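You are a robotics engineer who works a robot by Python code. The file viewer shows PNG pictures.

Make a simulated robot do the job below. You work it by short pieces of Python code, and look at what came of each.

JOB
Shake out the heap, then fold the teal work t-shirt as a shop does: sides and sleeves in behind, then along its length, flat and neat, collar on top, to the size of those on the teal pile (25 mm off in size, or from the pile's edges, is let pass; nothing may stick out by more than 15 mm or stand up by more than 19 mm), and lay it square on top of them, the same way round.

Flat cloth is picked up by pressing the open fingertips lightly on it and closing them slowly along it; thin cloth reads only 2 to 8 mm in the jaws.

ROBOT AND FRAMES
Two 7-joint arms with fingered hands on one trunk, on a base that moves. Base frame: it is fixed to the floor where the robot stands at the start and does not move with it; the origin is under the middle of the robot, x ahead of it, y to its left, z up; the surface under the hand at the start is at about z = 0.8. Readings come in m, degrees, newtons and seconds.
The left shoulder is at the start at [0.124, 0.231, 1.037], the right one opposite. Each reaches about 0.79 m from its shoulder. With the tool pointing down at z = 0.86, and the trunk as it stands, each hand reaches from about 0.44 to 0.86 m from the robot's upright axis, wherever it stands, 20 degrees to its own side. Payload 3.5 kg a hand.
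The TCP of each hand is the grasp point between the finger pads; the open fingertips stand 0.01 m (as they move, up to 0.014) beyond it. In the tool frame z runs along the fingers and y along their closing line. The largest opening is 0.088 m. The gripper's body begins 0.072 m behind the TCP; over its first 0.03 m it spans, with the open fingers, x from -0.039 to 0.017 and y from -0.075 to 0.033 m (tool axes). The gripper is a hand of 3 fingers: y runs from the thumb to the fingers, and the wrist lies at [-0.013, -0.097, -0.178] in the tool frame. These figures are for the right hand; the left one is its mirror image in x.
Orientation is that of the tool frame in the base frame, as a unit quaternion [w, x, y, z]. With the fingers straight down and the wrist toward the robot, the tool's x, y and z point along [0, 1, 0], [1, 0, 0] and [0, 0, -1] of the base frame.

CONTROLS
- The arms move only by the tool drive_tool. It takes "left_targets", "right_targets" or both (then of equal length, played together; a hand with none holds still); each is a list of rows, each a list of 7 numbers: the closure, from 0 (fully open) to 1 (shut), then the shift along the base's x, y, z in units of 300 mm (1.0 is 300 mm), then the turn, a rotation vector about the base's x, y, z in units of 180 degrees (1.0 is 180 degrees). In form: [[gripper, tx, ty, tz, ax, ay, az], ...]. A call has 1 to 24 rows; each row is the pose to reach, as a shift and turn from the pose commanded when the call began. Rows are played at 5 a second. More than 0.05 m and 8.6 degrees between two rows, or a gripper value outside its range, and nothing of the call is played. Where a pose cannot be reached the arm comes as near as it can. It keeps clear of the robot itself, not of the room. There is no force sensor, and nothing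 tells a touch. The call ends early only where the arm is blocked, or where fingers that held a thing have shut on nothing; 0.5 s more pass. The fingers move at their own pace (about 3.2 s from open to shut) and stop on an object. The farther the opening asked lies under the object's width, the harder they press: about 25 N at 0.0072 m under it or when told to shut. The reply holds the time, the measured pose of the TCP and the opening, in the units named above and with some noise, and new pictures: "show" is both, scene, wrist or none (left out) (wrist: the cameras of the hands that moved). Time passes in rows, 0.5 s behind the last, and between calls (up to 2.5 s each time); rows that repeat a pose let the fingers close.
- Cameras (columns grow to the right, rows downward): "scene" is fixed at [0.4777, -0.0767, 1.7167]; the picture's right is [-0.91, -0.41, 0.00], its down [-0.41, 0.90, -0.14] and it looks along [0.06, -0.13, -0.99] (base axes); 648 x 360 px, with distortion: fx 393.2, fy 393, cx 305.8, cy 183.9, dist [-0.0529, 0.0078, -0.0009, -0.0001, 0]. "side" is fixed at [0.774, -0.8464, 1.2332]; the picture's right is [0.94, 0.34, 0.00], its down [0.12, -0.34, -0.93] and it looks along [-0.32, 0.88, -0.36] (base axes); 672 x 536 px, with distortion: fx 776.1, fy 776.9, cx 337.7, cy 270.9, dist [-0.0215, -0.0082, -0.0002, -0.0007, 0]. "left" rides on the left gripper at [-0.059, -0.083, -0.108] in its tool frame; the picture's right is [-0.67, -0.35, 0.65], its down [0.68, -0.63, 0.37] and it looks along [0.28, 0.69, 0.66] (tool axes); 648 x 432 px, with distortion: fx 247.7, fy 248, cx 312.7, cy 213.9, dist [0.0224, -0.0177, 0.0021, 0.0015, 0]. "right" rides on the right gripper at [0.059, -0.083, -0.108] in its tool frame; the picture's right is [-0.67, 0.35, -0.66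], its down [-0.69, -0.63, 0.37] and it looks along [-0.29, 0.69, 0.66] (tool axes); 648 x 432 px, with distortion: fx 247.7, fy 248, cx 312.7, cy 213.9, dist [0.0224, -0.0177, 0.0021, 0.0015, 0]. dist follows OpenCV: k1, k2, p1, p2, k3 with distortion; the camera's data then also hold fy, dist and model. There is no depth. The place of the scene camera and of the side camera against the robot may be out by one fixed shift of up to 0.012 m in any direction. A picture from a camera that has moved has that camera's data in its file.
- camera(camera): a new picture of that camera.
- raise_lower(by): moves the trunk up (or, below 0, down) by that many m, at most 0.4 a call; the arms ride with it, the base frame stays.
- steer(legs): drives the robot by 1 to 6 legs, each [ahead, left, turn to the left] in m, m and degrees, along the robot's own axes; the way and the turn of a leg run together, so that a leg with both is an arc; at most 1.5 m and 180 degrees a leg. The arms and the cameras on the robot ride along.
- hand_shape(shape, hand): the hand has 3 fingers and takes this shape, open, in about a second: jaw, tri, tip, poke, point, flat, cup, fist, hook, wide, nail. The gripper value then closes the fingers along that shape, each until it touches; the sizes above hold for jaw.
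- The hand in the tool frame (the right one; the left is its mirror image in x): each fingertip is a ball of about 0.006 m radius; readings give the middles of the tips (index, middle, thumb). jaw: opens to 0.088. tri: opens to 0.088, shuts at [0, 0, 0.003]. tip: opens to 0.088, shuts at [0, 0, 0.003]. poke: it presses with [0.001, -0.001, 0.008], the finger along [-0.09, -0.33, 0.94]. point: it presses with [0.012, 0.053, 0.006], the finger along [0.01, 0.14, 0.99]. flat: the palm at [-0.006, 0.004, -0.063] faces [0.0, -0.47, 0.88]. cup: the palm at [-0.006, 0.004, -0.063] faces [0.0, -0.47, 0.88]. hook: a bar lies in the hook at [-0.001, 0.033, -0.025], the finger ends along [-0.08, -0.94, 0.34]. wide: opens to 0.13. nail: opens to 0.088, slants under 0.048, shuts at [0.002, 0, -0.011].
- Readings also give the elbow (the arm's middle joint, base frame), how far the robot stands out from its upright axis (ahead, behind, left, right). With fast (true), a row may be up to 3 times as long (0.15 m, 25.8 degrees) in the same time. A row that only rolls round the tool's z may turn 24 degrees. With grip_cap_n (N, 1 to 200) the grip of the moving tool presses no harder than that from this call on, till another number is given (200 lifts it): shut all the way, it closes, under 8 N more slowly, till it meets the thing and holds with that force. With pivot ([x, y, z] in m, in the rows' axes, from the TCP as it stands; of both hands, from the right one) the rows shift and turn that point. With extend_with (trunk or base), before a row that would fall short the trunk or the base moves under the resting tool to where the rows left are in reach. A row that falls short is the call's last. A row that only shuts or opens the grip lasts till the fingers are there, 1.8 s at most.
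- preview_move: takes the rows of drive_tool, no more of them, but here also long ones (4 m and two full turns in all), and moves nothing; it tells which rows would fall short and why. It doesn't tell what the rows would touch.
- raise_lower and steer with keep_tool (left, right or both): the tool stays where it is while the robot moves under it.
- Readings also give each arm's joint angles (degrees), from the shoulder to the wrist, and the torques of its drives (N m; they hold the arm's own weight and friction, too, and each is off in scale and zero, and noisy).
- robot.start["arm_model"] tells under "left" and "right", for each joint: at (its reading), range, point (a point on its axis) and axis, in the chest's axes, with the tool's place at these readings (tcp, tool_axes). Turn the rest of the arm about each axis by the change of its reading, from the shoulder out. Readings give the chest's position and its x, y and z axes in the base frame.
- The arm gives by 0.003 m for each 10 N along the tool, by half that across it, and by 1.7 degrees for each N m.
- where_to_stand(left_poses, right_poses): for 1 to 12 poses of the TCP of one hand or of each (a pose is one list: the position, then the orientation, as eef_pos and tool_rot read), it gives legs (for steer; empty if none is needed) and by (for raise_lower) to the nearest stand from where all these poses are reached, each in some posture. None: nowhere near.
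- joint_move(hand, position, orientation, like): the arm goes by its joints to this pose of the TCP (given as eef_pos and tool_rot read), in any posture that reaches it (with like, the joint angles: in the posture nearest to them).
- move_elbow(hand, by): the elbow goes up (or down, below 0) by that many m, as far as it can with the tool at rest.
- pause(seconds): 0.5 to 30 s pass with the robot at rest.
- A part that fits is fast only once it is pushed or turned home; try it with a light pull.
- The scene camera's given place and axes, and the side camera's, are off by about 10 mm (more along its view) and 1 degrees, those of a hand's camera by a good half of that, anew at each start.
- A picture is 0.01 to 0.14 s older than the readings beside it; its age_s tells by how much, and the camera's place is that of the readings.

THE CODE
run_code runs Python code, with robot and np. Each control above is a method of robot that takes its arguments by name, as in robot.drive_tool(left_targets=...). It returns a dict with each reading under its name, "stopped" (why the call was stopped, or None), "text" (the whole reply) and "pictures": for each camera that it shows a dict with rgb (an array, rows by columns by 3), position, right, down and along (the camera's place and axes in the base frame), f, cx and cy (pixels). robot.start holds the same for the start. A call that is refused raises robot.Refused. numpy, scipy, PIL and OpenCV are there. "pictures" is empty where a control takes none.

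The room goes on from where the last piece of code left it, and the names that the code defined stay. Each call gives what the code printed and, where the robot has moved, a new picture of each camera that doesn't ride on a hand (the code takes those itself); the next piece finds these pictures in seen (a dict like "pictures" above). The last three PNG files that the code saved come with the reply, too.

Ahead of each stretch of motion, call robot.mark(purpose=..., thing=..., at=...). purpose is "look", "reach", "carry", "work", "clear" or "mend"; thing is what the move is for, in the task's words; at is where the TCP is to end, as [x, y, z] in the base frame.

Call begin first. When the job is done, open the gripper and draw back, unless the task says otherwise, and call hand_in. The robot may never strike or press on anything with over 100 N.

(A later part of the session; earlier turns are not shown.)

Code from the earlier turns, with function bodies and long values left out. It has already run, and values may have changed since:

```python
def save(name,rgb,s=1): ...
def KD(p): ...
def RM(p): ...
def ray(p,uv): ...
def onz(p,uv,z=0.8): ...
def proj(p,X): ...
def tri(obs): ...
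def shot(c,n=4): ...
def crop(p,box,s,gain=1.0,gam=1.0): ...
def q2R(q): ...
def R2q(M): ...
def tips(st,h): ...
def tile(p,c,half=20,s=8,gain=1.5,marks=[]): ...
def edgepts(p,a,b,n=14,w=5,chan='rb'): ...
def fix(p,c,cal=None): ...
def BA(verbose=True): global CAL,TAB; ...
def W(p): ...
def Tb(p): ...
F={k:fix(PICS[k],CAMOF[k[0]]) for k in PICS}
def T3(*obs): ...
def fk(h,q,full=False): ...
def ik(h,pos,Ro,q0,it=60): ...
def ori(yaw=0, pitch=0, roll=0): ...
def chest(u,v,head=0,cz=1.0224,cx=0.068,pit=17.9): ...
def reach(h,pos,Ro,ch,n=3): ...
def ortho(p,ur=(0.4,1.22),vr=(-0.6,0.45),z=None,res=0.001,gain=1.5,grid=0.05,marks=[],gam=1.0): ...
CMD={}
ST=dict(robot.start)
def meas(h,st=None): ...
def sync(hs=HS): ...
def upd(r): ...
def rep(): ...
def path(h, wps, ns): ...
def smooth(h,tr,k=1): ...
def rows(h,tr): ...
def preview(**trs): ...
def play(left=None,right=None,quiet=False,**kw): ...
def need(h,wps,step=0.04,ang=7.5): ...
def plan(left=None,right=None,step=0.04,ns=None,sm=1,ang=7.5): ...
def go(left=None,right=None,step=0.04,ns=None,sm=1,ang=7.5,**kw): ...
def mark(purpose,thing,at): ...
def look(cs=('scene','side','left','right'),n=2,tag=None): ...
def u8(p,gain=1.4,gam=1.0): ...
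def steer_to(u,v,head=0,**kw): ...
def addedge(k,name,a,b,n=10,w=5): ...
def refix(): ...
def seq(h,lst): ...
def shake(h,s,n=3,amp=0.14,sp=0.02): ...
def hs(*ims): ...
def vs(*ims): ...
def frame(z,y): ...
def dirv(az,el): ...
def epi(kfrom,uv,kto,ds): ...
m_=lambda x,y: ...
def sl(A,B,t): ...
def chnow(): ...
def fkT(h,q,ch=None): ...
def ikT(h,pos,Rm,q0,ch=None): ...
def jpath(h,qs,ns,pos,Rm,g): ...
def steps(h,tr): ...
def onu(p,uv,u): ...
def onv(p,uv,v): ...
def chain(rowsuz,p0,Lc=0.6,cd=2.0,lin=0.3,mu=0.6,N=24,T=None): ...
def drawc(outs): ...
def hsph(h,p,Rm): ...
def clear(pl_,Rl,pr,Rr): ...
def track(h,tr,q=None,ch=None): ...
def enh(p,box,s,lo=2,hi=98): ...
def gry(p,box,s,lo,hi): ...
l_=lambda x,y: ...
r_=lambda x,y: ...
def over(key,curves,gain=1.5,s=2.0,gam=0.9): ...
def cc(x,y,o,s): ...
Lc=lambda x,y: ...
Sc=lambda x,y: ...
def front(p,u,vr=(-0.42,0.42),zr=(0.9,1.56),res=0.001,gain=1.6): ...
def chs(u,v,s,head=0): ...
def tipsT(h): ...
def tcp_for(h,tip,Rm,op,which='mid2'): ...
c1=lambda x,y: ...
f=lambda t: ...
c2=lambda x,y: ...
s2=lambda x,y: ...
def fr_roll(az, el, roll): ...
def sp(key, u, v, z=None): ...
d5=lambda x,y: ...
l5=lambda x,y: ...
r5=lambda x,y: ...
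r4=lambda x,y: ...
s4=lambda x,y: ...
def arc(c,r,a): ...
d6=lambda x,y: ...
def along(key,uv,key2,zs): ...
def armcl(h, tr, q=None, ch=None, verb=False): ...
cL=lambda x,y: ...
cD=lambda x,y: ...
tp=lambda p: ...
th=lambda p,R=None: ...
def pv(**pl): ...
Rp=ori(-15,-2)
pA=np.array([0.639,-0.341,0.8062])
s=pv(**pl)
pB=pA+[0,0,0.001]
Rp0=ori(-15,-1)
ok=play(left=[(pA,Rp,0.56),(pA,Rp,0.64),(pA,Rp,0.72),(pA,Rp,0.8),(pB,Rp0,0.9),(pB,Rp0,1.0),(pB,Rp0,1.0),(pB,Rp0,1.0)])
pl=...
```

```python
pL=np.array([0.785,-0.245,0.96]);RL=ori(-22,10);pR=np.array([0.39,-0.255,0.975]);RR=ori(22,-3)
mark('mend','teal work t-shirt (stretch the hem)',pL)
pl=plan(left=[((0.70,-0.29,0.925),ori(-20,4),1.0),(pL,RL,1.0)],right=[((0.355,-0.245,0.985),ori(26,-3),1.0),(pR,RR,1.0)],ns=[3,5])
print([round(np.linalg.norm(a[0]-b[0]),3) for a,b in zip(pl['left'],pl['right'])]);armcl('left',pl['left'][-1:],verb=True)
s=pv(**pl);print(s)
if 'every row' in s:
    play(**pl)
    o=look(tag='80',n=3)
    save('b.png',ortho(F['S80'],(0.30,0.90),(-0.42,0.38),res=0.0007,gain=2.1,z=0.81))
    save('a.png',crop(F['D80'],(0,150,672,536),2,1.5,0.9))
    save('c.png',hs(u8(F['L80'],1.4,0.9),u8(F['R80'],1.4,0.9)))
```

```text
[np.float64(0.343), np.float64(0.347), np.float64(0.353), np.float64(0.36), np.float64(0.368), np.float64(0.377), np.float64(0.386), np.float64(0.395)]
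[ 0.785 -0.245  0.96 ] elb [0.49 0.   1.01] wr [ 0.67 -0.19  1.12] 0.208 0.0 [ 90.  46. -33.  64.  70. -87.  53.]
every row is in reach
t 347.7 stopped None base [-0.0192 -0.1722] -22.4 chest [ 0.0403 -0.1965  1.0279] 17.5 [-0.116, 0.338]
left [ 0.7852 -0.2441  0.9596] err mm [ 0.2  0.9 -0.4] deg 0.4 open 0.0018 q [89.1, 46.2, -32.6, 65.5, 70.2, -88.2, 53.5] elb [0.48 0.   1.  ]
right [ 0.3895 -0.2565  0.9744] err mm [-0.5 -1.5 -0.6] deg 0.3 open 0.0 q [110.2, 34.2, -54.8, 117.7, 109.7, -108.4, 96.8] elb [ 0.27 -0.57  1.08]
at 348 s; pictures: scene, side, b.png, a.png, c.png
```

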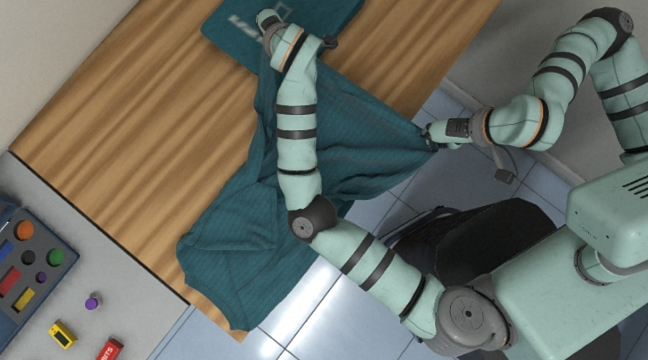

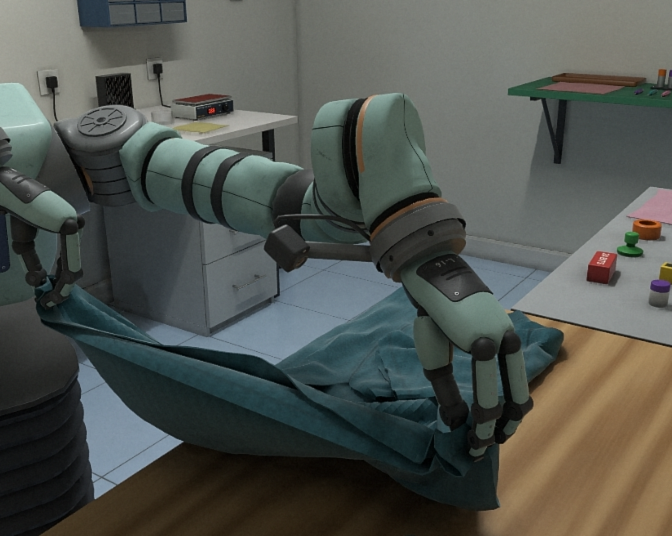

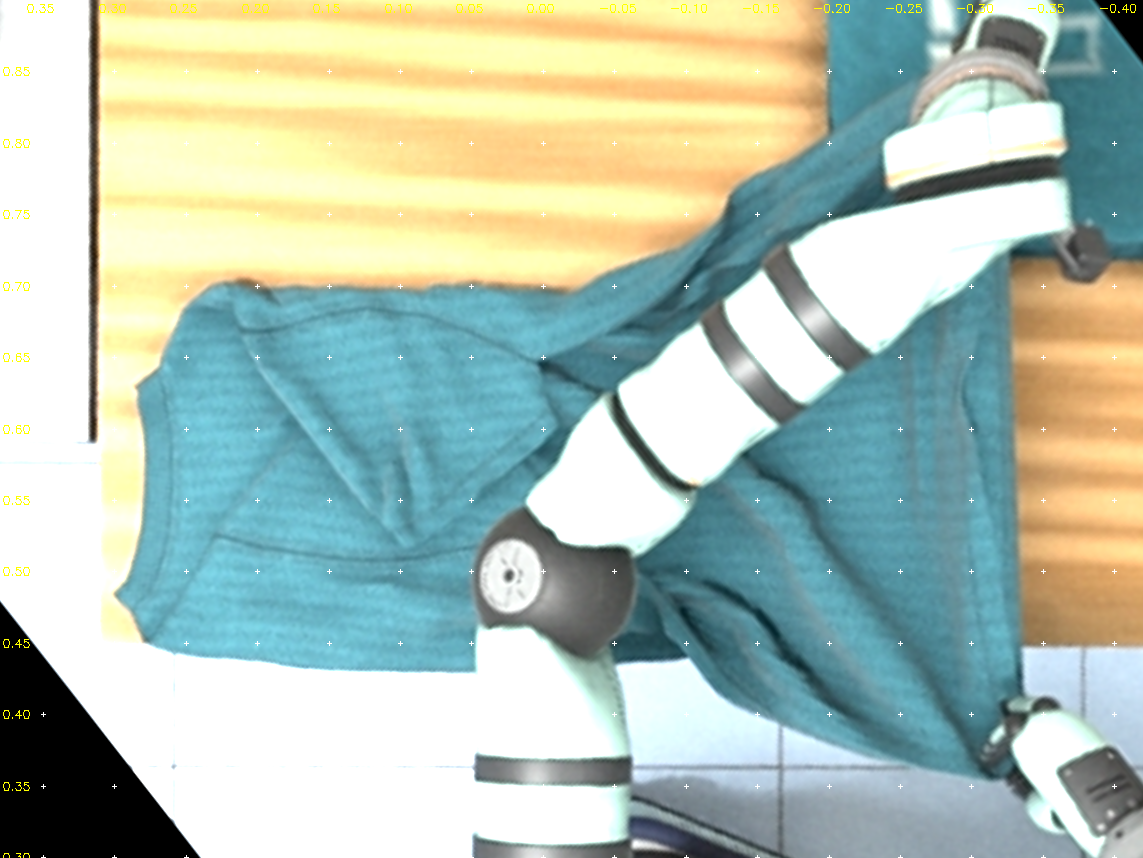

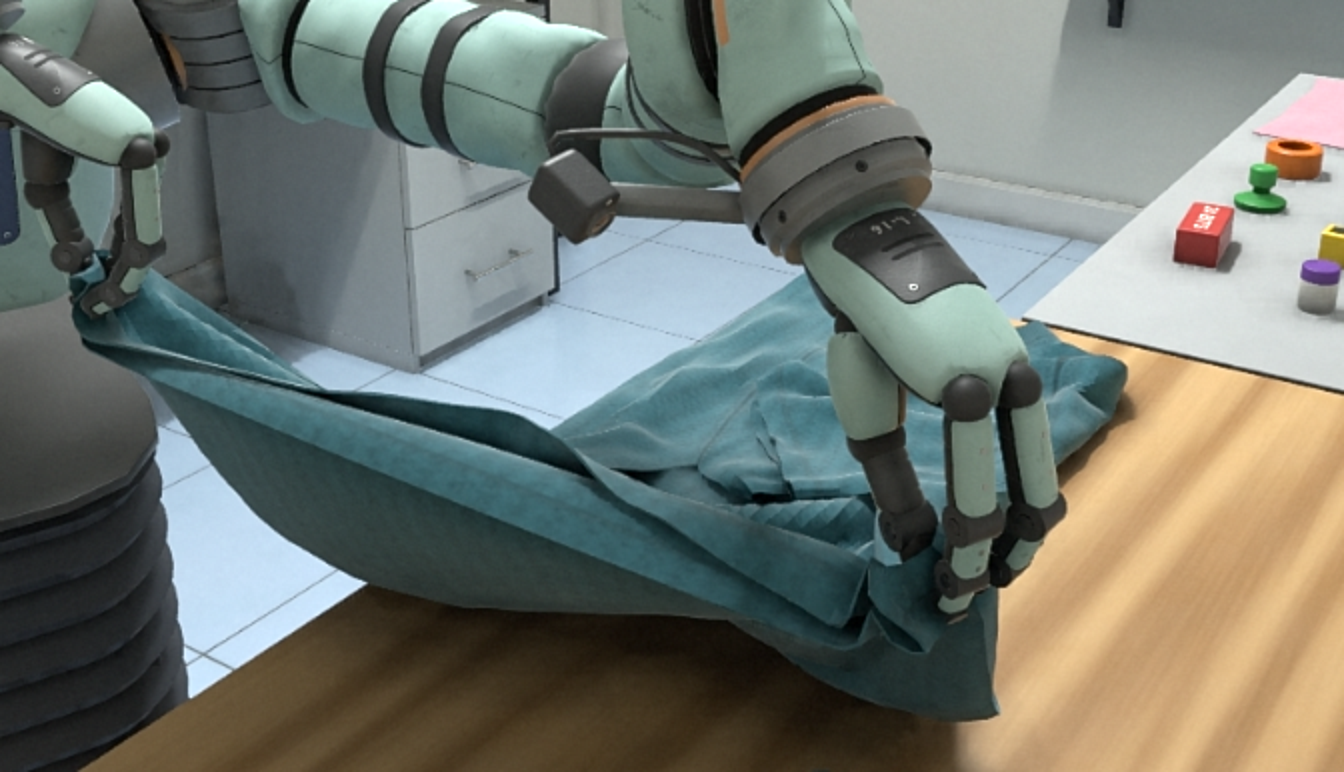

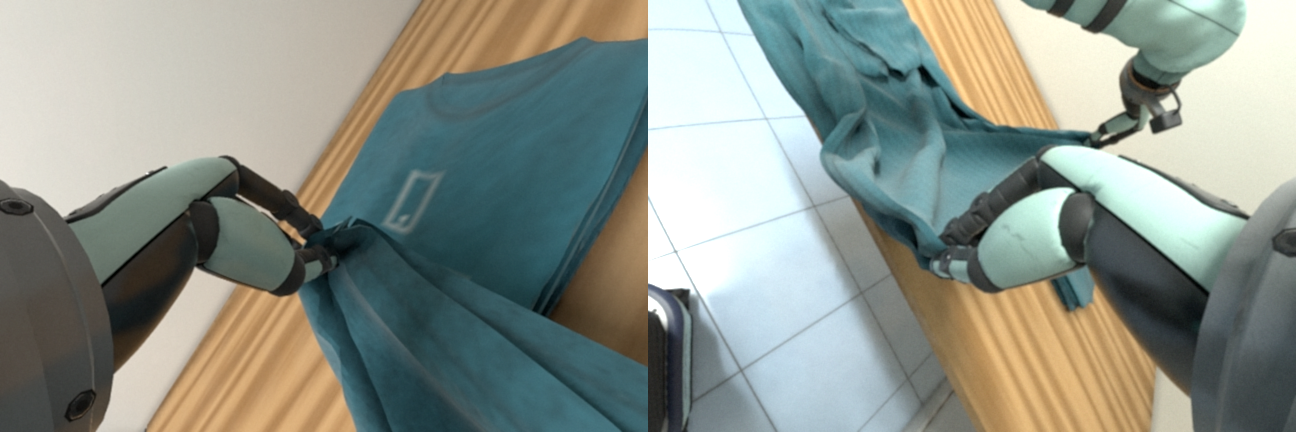

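```python
o=look(('right','scene'),tag='81',n=6)
save('a.png',crop(F['R81'],(80,0,480,300),3.2,1.3,1.0))
save('b.png',crop(F['S81'],(200,30,460,260),4.5,2.6,1.0))
```

```text
at 348 s; pictures: a.png, b.png
```

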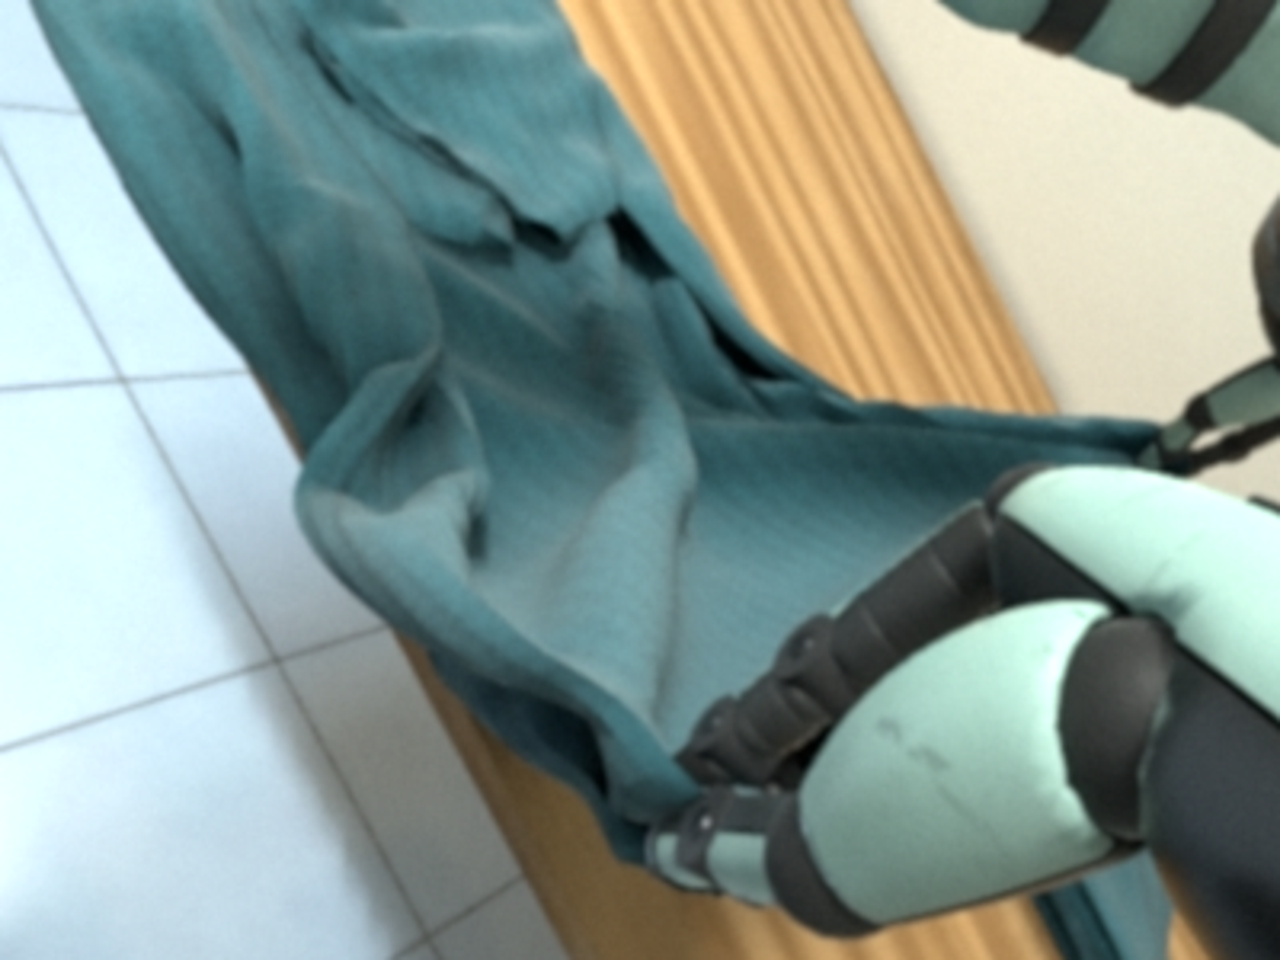

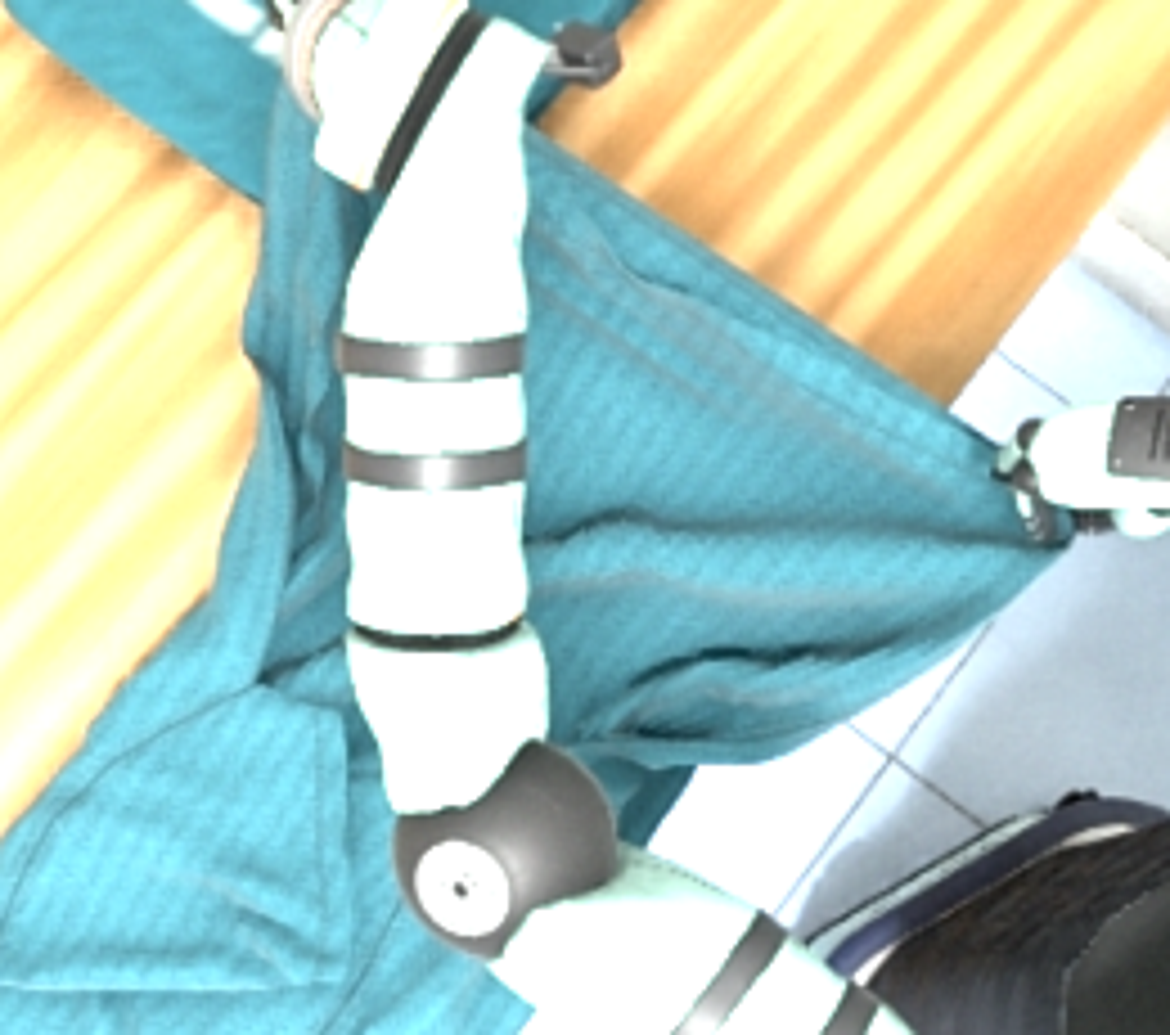

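```python
mark('work','teal work t-shirt (fold the sides in at the hem)',(0.655,-0.36,0.82))
WL=[((0.768,-0.305,0.92),ori(-22,12),1.0),((0.755,-0.345,0.868),ori(-22,14),1.0),((0.728,-0.355,0.862),ori(-20,17),1.0),((0.70,-0.362,0.858),ori(-20,20),1.0)]
WR=[((0.376,-0.29,0.925),ori(20,-4),1.0),((0.364,-0.322,0.868),ori(18,-6),1.0),((0.39,-0.345,0.868),ori(16,-9),1.0),((0.425,-0.362,0.874),ori(15,-12),1.0)]
pl=plan(left=WL,right=WR,ns=[4,4,2,2])
print(armcl('left',pl['left'][-1:],verb=True),armcl('right',pl['right'][-1:],verb=True),min(clear(a[0],a[1],b[0],b[1]) for a,b in zip(pl['left'],pl['right'])))
print(clear(np.array([0.655,-0.365,0.82]),ori(-20,28),np.array([0.495,-0.37,0.82]),ori(15,-20)),clear(np.array([0.655,-0.365,0.82]),ori(-45,20),np.array([0.495,-0.37,0.82]),ori(15,-20)),clear(np.array([0.655,-0.365,0.82]),ori(-45,20),np.array([0.495,-0.37,0.82]),ori(45,-10)))
```

```text
[ 0.7   -0.362  0.858] elb [ 0.47 -0.03  0.93] wr [ 0.56 -0.3   0.99] 0.129 0.0 [ 79.  34. -44.  81.  43. -86.  81.]
[ 0.425 -0.362  0.874] elb [ 0.23 -0.63  1.  ] wr [ 0.37 -0.39  1.07] 0.276 0.0 [  92.   43.  -56.  113.  103. -106.   83.]
0.129 0.276 0.04832842538616525
-0.022597297633069544 -0.02342690462494716 -0.03524557339730658
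at 348 s; pictures: none, as the robot has not moved
```

```python
WR=[((0.376,-0.29,0.925),ori(20,-4),1.0),((0.364,-0.322,0.868),ori(18,-6),1.0),((0.378,-0.340,0.858),ori(16,-8),1.0),((0.392,-0.352,0.858),ori(15,-10),1.0)]
pl=plan(left=WL,right=WR,ns=[4,4,2,2])
s=pv(**pl);print(s)
if 'every row' in s:
    play(**pl)
    o=look(tag='82',n=3)
    save('b.png',ortho(F['S82'],(0.30,0.90),(-0.46,0.34),res=0.0007,gain=2.1,z=0.81))
    save('a.png',crop(F['D82'],(0,200,672,536),2,1.5,0.9))
    save('c.png',hs(crop(F['L82'],(200,100,648,432),1.6,1.4,0.9),crop(F['R82'],(0,0,448,332),1.6,1.4,0.9)))
```

```text
every row is in reach
t 351.4 stopped None base [-0.0192 -0.1722] -22.4 chest [ 0.04   -0.1971  1.0282] 17.5 [-0.116, 0.338]
left [ 0.7003 -0.3621  0.8576] err mm [ 0.3 -0.1 -0.4] deg 0.3 open 0.0 q [78.3, 33.8, -42.4, 82.7, 42.4, -86.6, 81.4] elb [ 0.46 -0.03  0.92]
right [ 0.3911 -0.3529  0.8581] err mm [-0.9 -0.9  0.1] deg 0.4 open 0.0 q [90.2, 44.7, -58.0, 123.8, 98.7, -105.5, 90.5] elb [ 0.22 -0.64  1.  ]
at 351 s; pictures: scene, side, b.png, a.png, c.png
```

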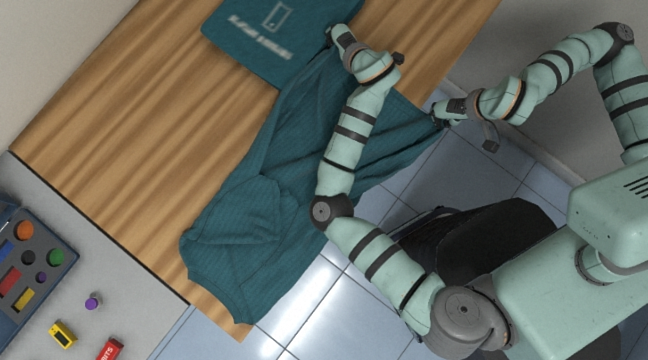

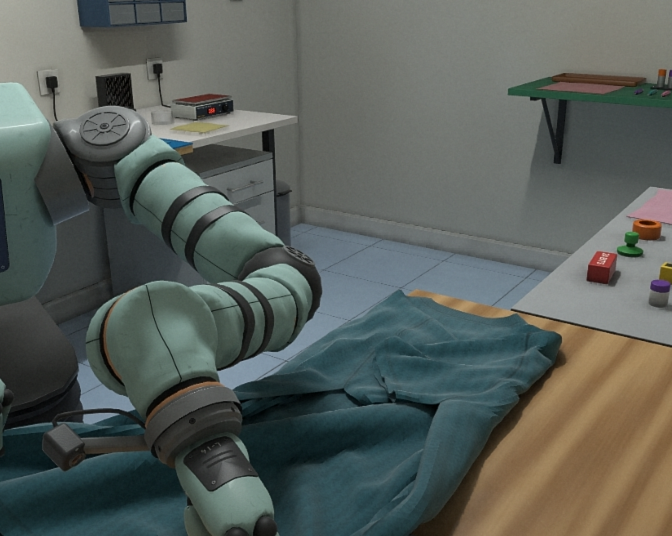

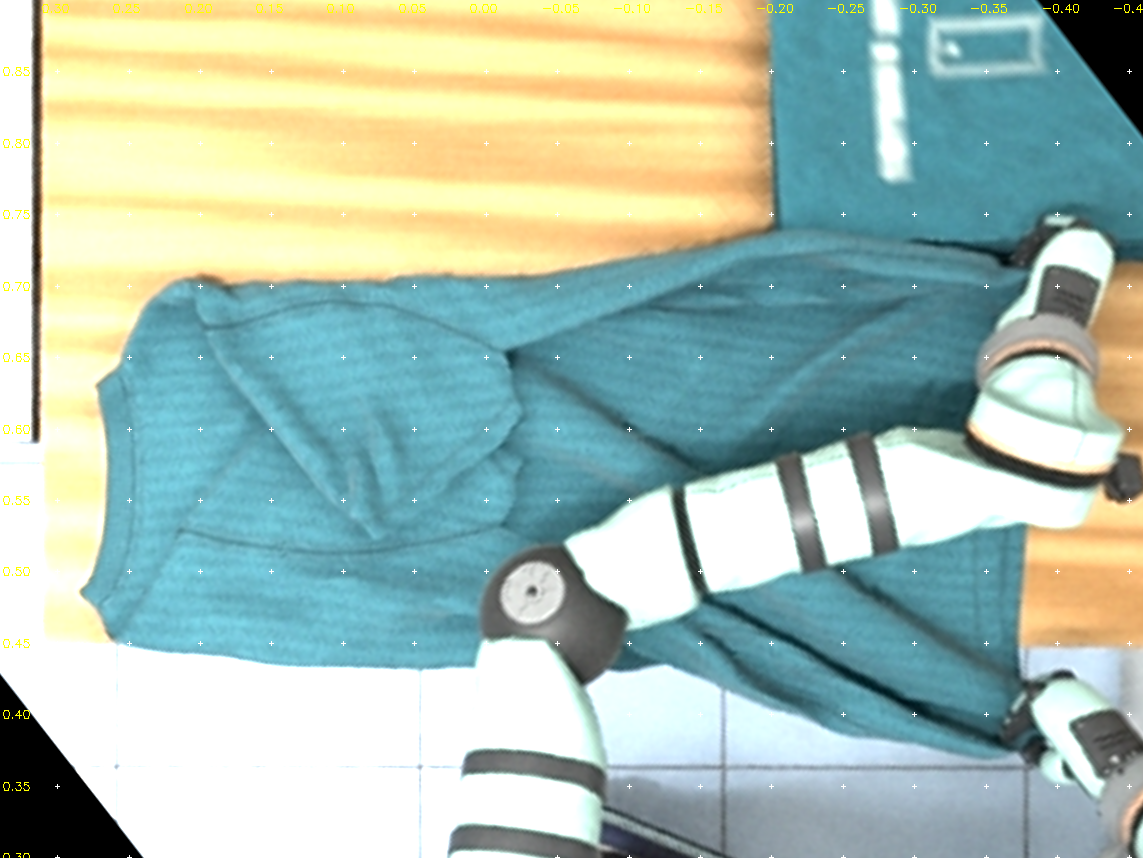

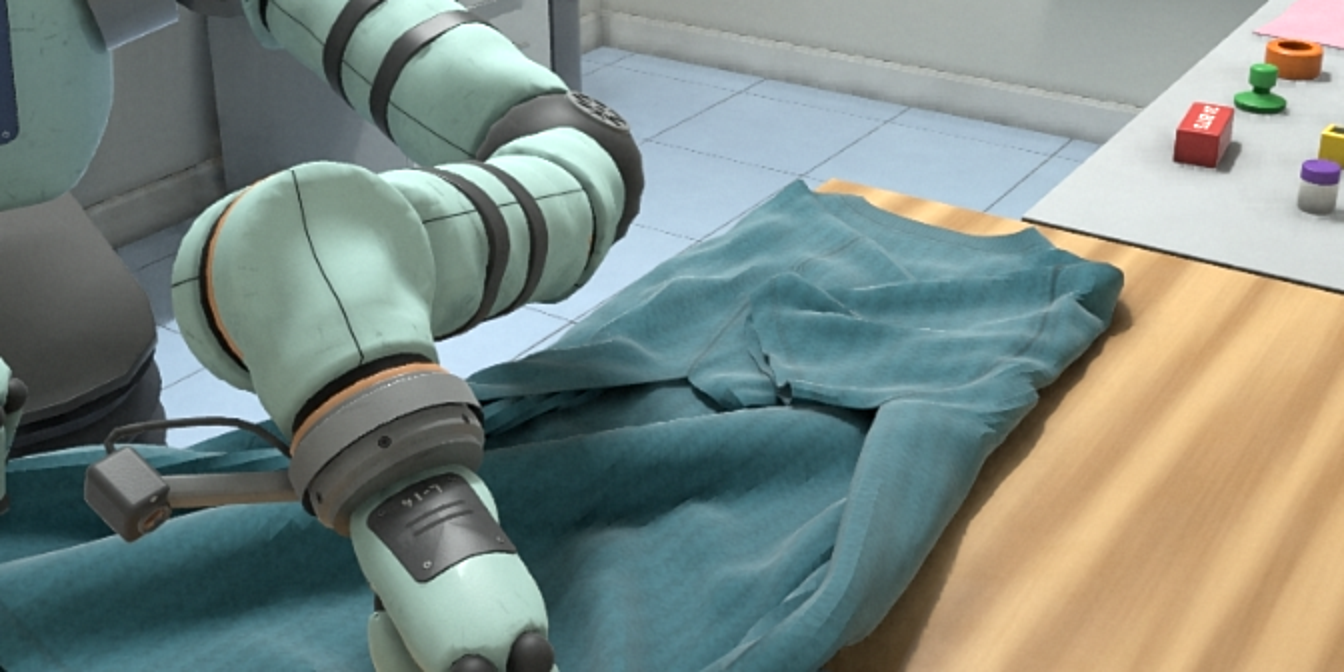

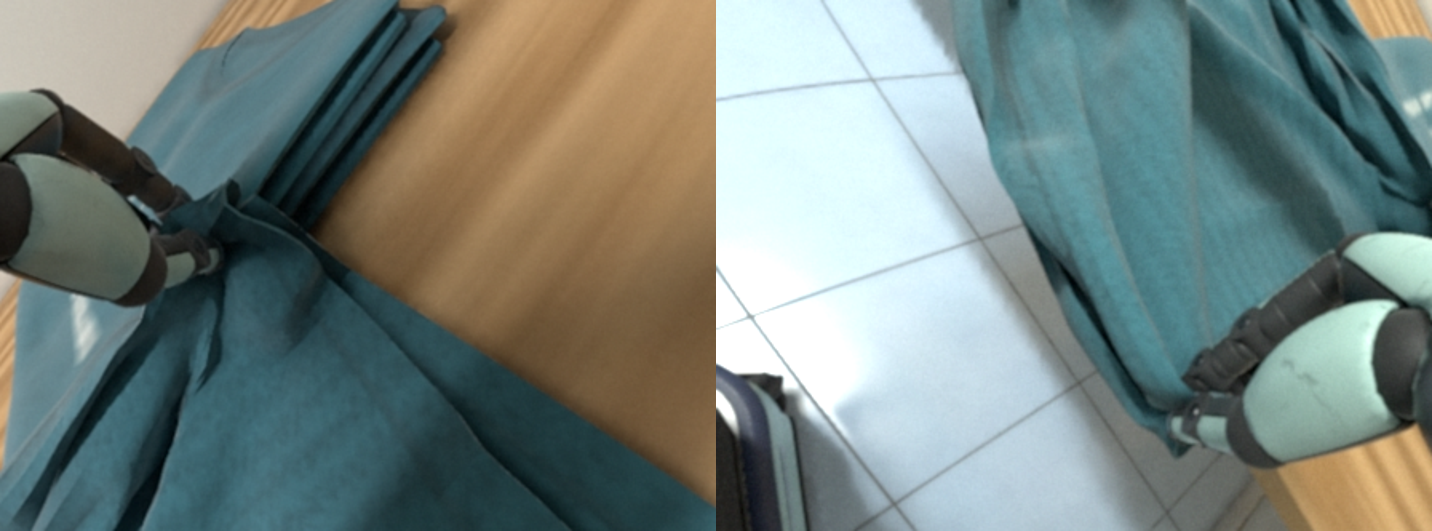

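```python
pl=plan(left=[((0.668,-0.370,0.852),ori(-20,25),1.0),((0.640,-0.376,0.832),ori(-20,30),1.0)],right=[((0.385,-0.352,0.85),ori(15,-10),1.0)]*2,ns=[2,3])
print(armcl('left',pl['left'][-1:],verb=True),min(clear(a[0],a[1],b[0],b[1]) for a,b in zip(pl['left'],pl['right'])))
s=pv(**pl);print(s)
```

```text
[ 0.64  -0.376  0.832] elb [ 0.45 -0.03  0.88] wr [ 0.48 -0.31  0.94] 0.082 0.0 [ 70.  31. -48.  96.  26. -91.  94.]
0.082 0.006018829162200003
every row is in reach
at 351 s; pictures: scene, side
```

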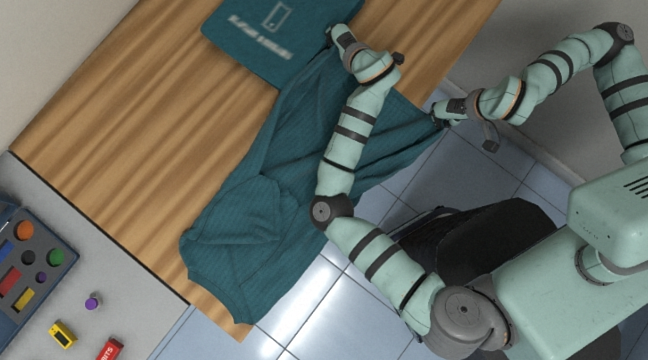

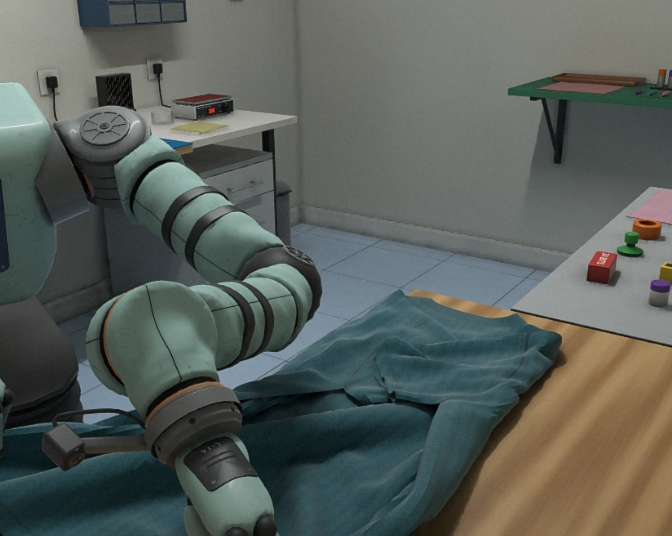

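```python
r=robot.move_elbow(hand='left',by=0.07);upd(r);rep()
pl=plan(left=[((0.668,-0.370,0.852),ori(-20,21),1.0),((0.640,-0.376,0.832),ori(-20,22),1.0)],right=[((0.385,-0.352,0.85),ori(15,-10),1.0)]*2,ns=[2,3])
print(armcl('left',pl['left'][-1:],verb=True),min(clear(a[0],a[1],b[0],b[1]) for a,b in zip(pl['left'],pl['right'])))
s=pv(**pl);print(s)
if 'every row' in s:
    play(**pl)
    o=look(tag='83',n=3)
    save('b.png',ortho(F['S83'],(0.30,0.80),(-0.46,0.34),res=0.0007,gain=2.1,z=0.81))
    save('a.png',crop(F['D83'],(200,250,672,536),2.4,1.5,0.9))
    save('c.png',hs(crop(F['L83'],(200,100,648,432),1.6,1.4,0.9),crop(F['R83'],(0,0,448,332),1.6,1.4,0.9)))
```

```text
t 352.4 stopped None base [-0.0192 -0.1722] -22.4 chest [ 0.0399 -0.1971  1.0284] 17.5 [-0.116, 0.338]
left [ 0.6998 -0.3623  0.8575] err mm [-0.2 -0.3 -0.5] deg 0.3 open 0.0 q [91.8, 43.6, -67.2, 83.4, 51.4, -77.5, 94.9] elb [ 0.48 -0.02  1.  ]
right [ 0.3911 -0.3529  0.8579] err mm [-0.9 -0.9 -0.1] deg 0.3 open 0.0 q [90.1, 44.7, -58.0, 123.8, 98.7, -105.5, 90.5] elb [ 0.22 -0.64  1.  ]
[ 0.64  -0.376  0.832] elb [ 0.48 -0.02  0.97] wr [ 0.5  -0.31  0.96] 0.163 0.0002 [ 88.  41. -69.  93.  47. -88. 108.]
0.163 0.0215620569575885
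every row is in reach
t 354.0 stopped None base [-0.0192 -0.1722] -22.4 chest [ 0.0401 -0.1972  1.0275] 17.5 [-0.116, 0.338]
left [ 0.6394 -0.3761  0.832 ] err mm [-0.6 -0.1  0. ] deg 0.3 open 0.0 q [88.6, 41.7, -68.8, 94.6, 47.6, -88.8, 108.2] elb [ 0.48 -0.02  0.98]
right [ 0.3843 -0.3531  0.8498] err mm [-0.7 -1.1 -0.2] deg 0.4 open 0.0 q [89.2, 45.1, -58.6, 125.4, 97.5, -105.4, 91.5] elb [ 0.22 -0.64  0.99]
at 354 s; pictures: scene, side, b.png, a.png, c.png
```

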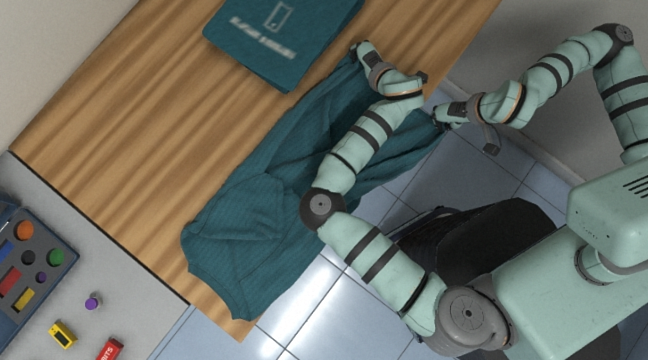

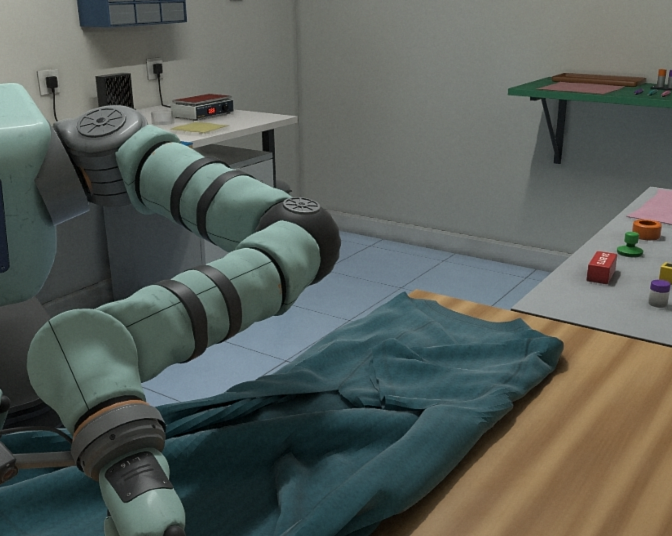

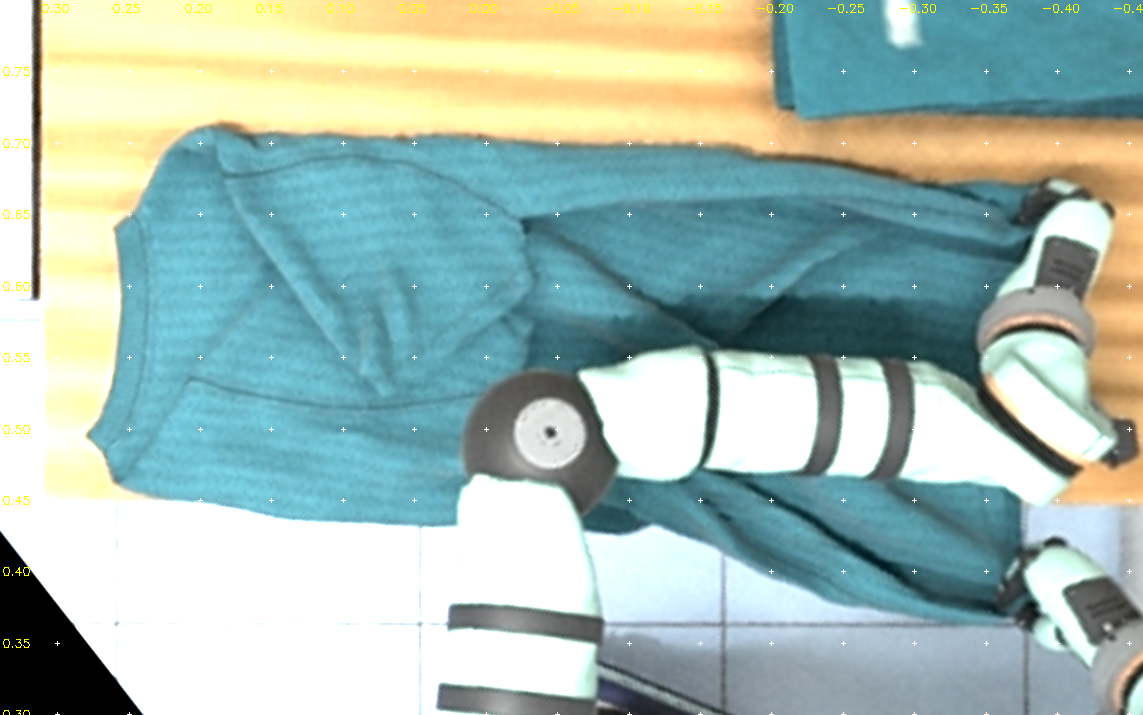

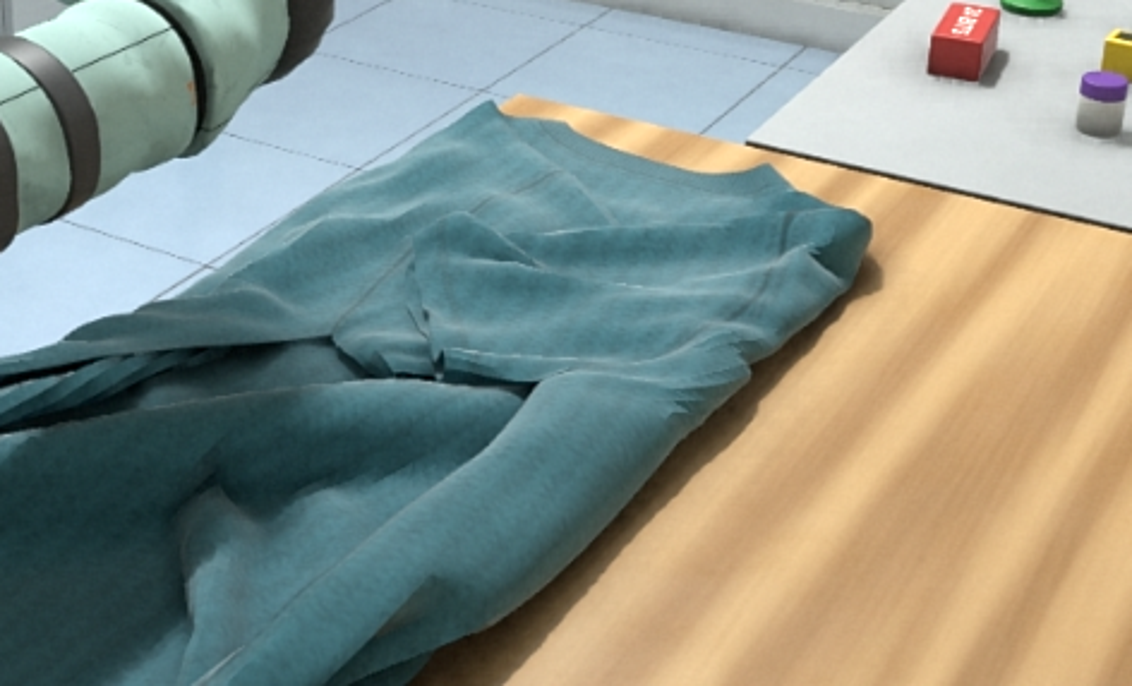

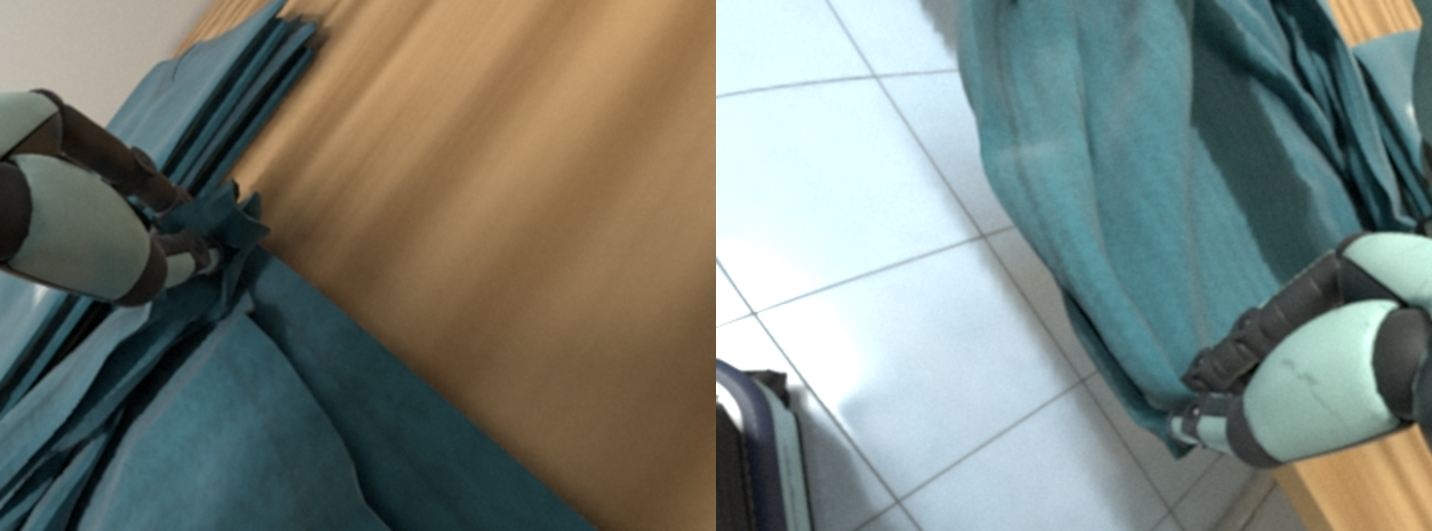

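```python
ims=[ortho(F[k],(0.66,1.03),(-0.56,-0.15),res=0.0009,gain=2.0,z=0.83) for k in('S71','S80','S83')]
save('a.png',np.hstack(ims))
save('b.png',crop(F['L83'],(200,150,460,432),3.8,1.9,0.85))
save('c.png',crop(F['R83'],(200,0,520,240),3.6,1.5,0.9))
```

```text
at 354 s; pictures: a.png, b.png, c.png
```

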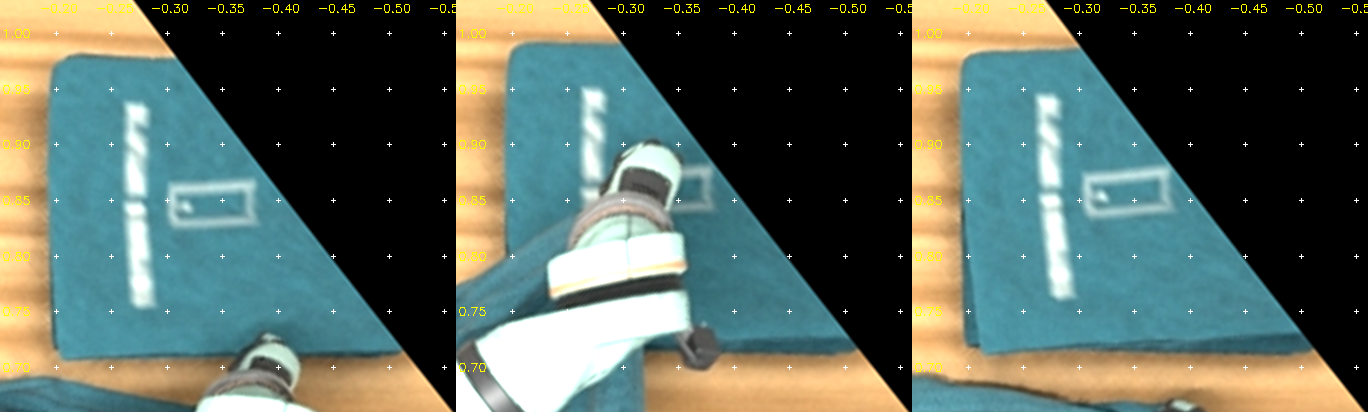

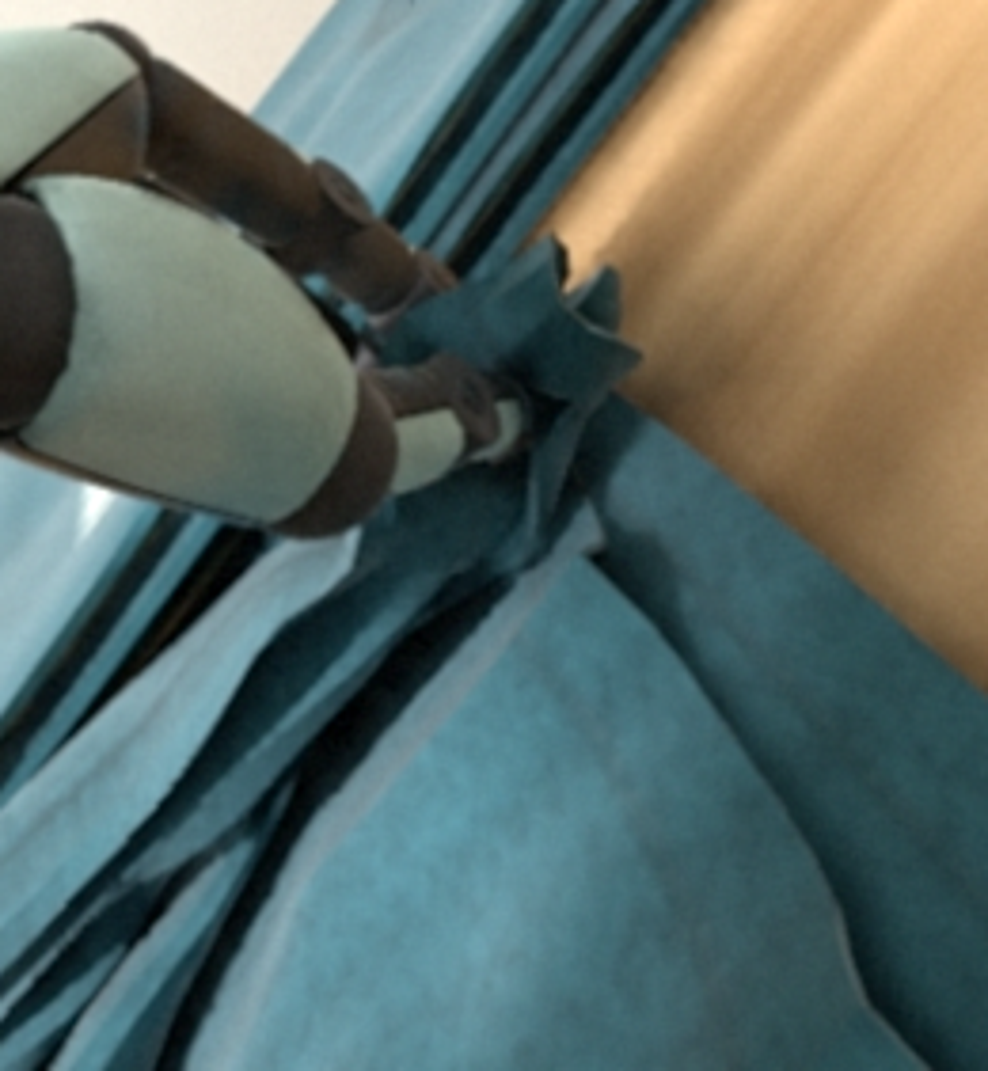

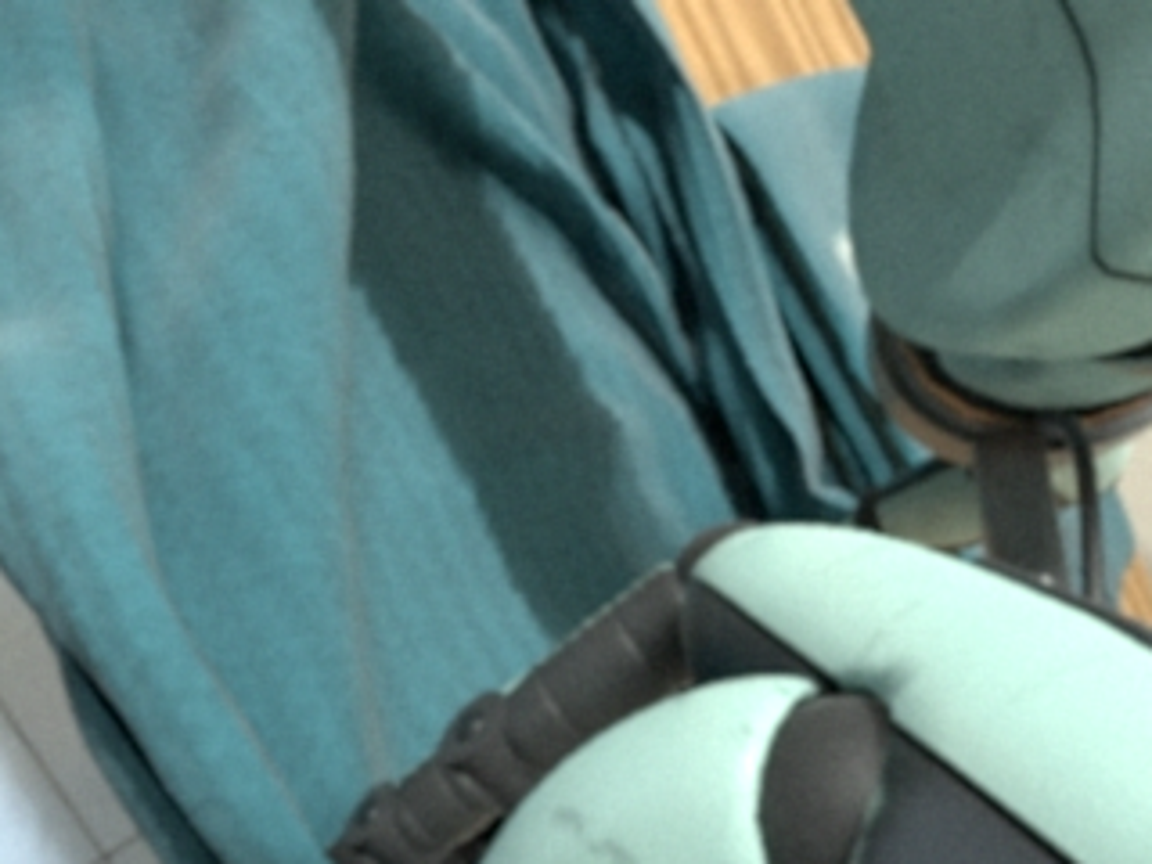

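```python
pl=plan(left=[((0.622,-0.372,0.842),ori(-12,15),1.0),((0.602,-0.371,0.836),ori(-5,10),1.0)],ns=[2,2])
print(armcl('left',pl['left'][-1:],verb=True),min(clear(a[0],a[1],*CMD['right']) for a in pl['left']))
s=pv(**pl);print(s)
if 'every row' in s:
    play(**pl)
    o=look(tag='84',n=3)
    save('b.png',ortho(F['S84'],(0.30,0.80),(-0.46,0.34),res=0.0007,gain=2.1,z=0.81))
    save('a.png',crop(F['D84'],(200,250,672,536),2.4,1.5,0.9))
    save('c.png',hs(crop(F['L84'],(200,100,548,432),2,1.7,0.85),crop(F['R84'],(150,0,498,332),2,1.4,0.9)))
```

```text
[ 0.602 -0.371  0.836] elb [ 0.48 -0.06  0.97] wr [ 0.48 -0.35  0.99] 0.177 0.0 [  91.   34.  -64.   91.   70. -115.  125.]
0.177 0.014657601916423606
every row is in reach
t 355.4 stopped None base [-0.0192 -0.1722] -22.4 chest [ 0.0402 -0.1975  1.0273] 17.6 [-0.116, 0.338]
left [ 0.6019 -0.3714  0.8359] err mm [-0.1 -0.4 -0.1] deg 0.3 open 0.0 q [92.0, 35.3, -65.4, 91.7, 71.4, -115.1, 126.2] elb [ 0.48 -0.06  0.98]
right [ 0.3843 -0.3532  0.8498] err mm [-0.7 -1.2 -0.2] deg 0.4 open 0.0 q [89.2, 45.1, -58.6, 125.4, 97.5, -105.4, 91.5] elb [ 0.22 -0.64  0.99]
at 356 s; pictures: scene, side, b.png, a.png, c.png
```

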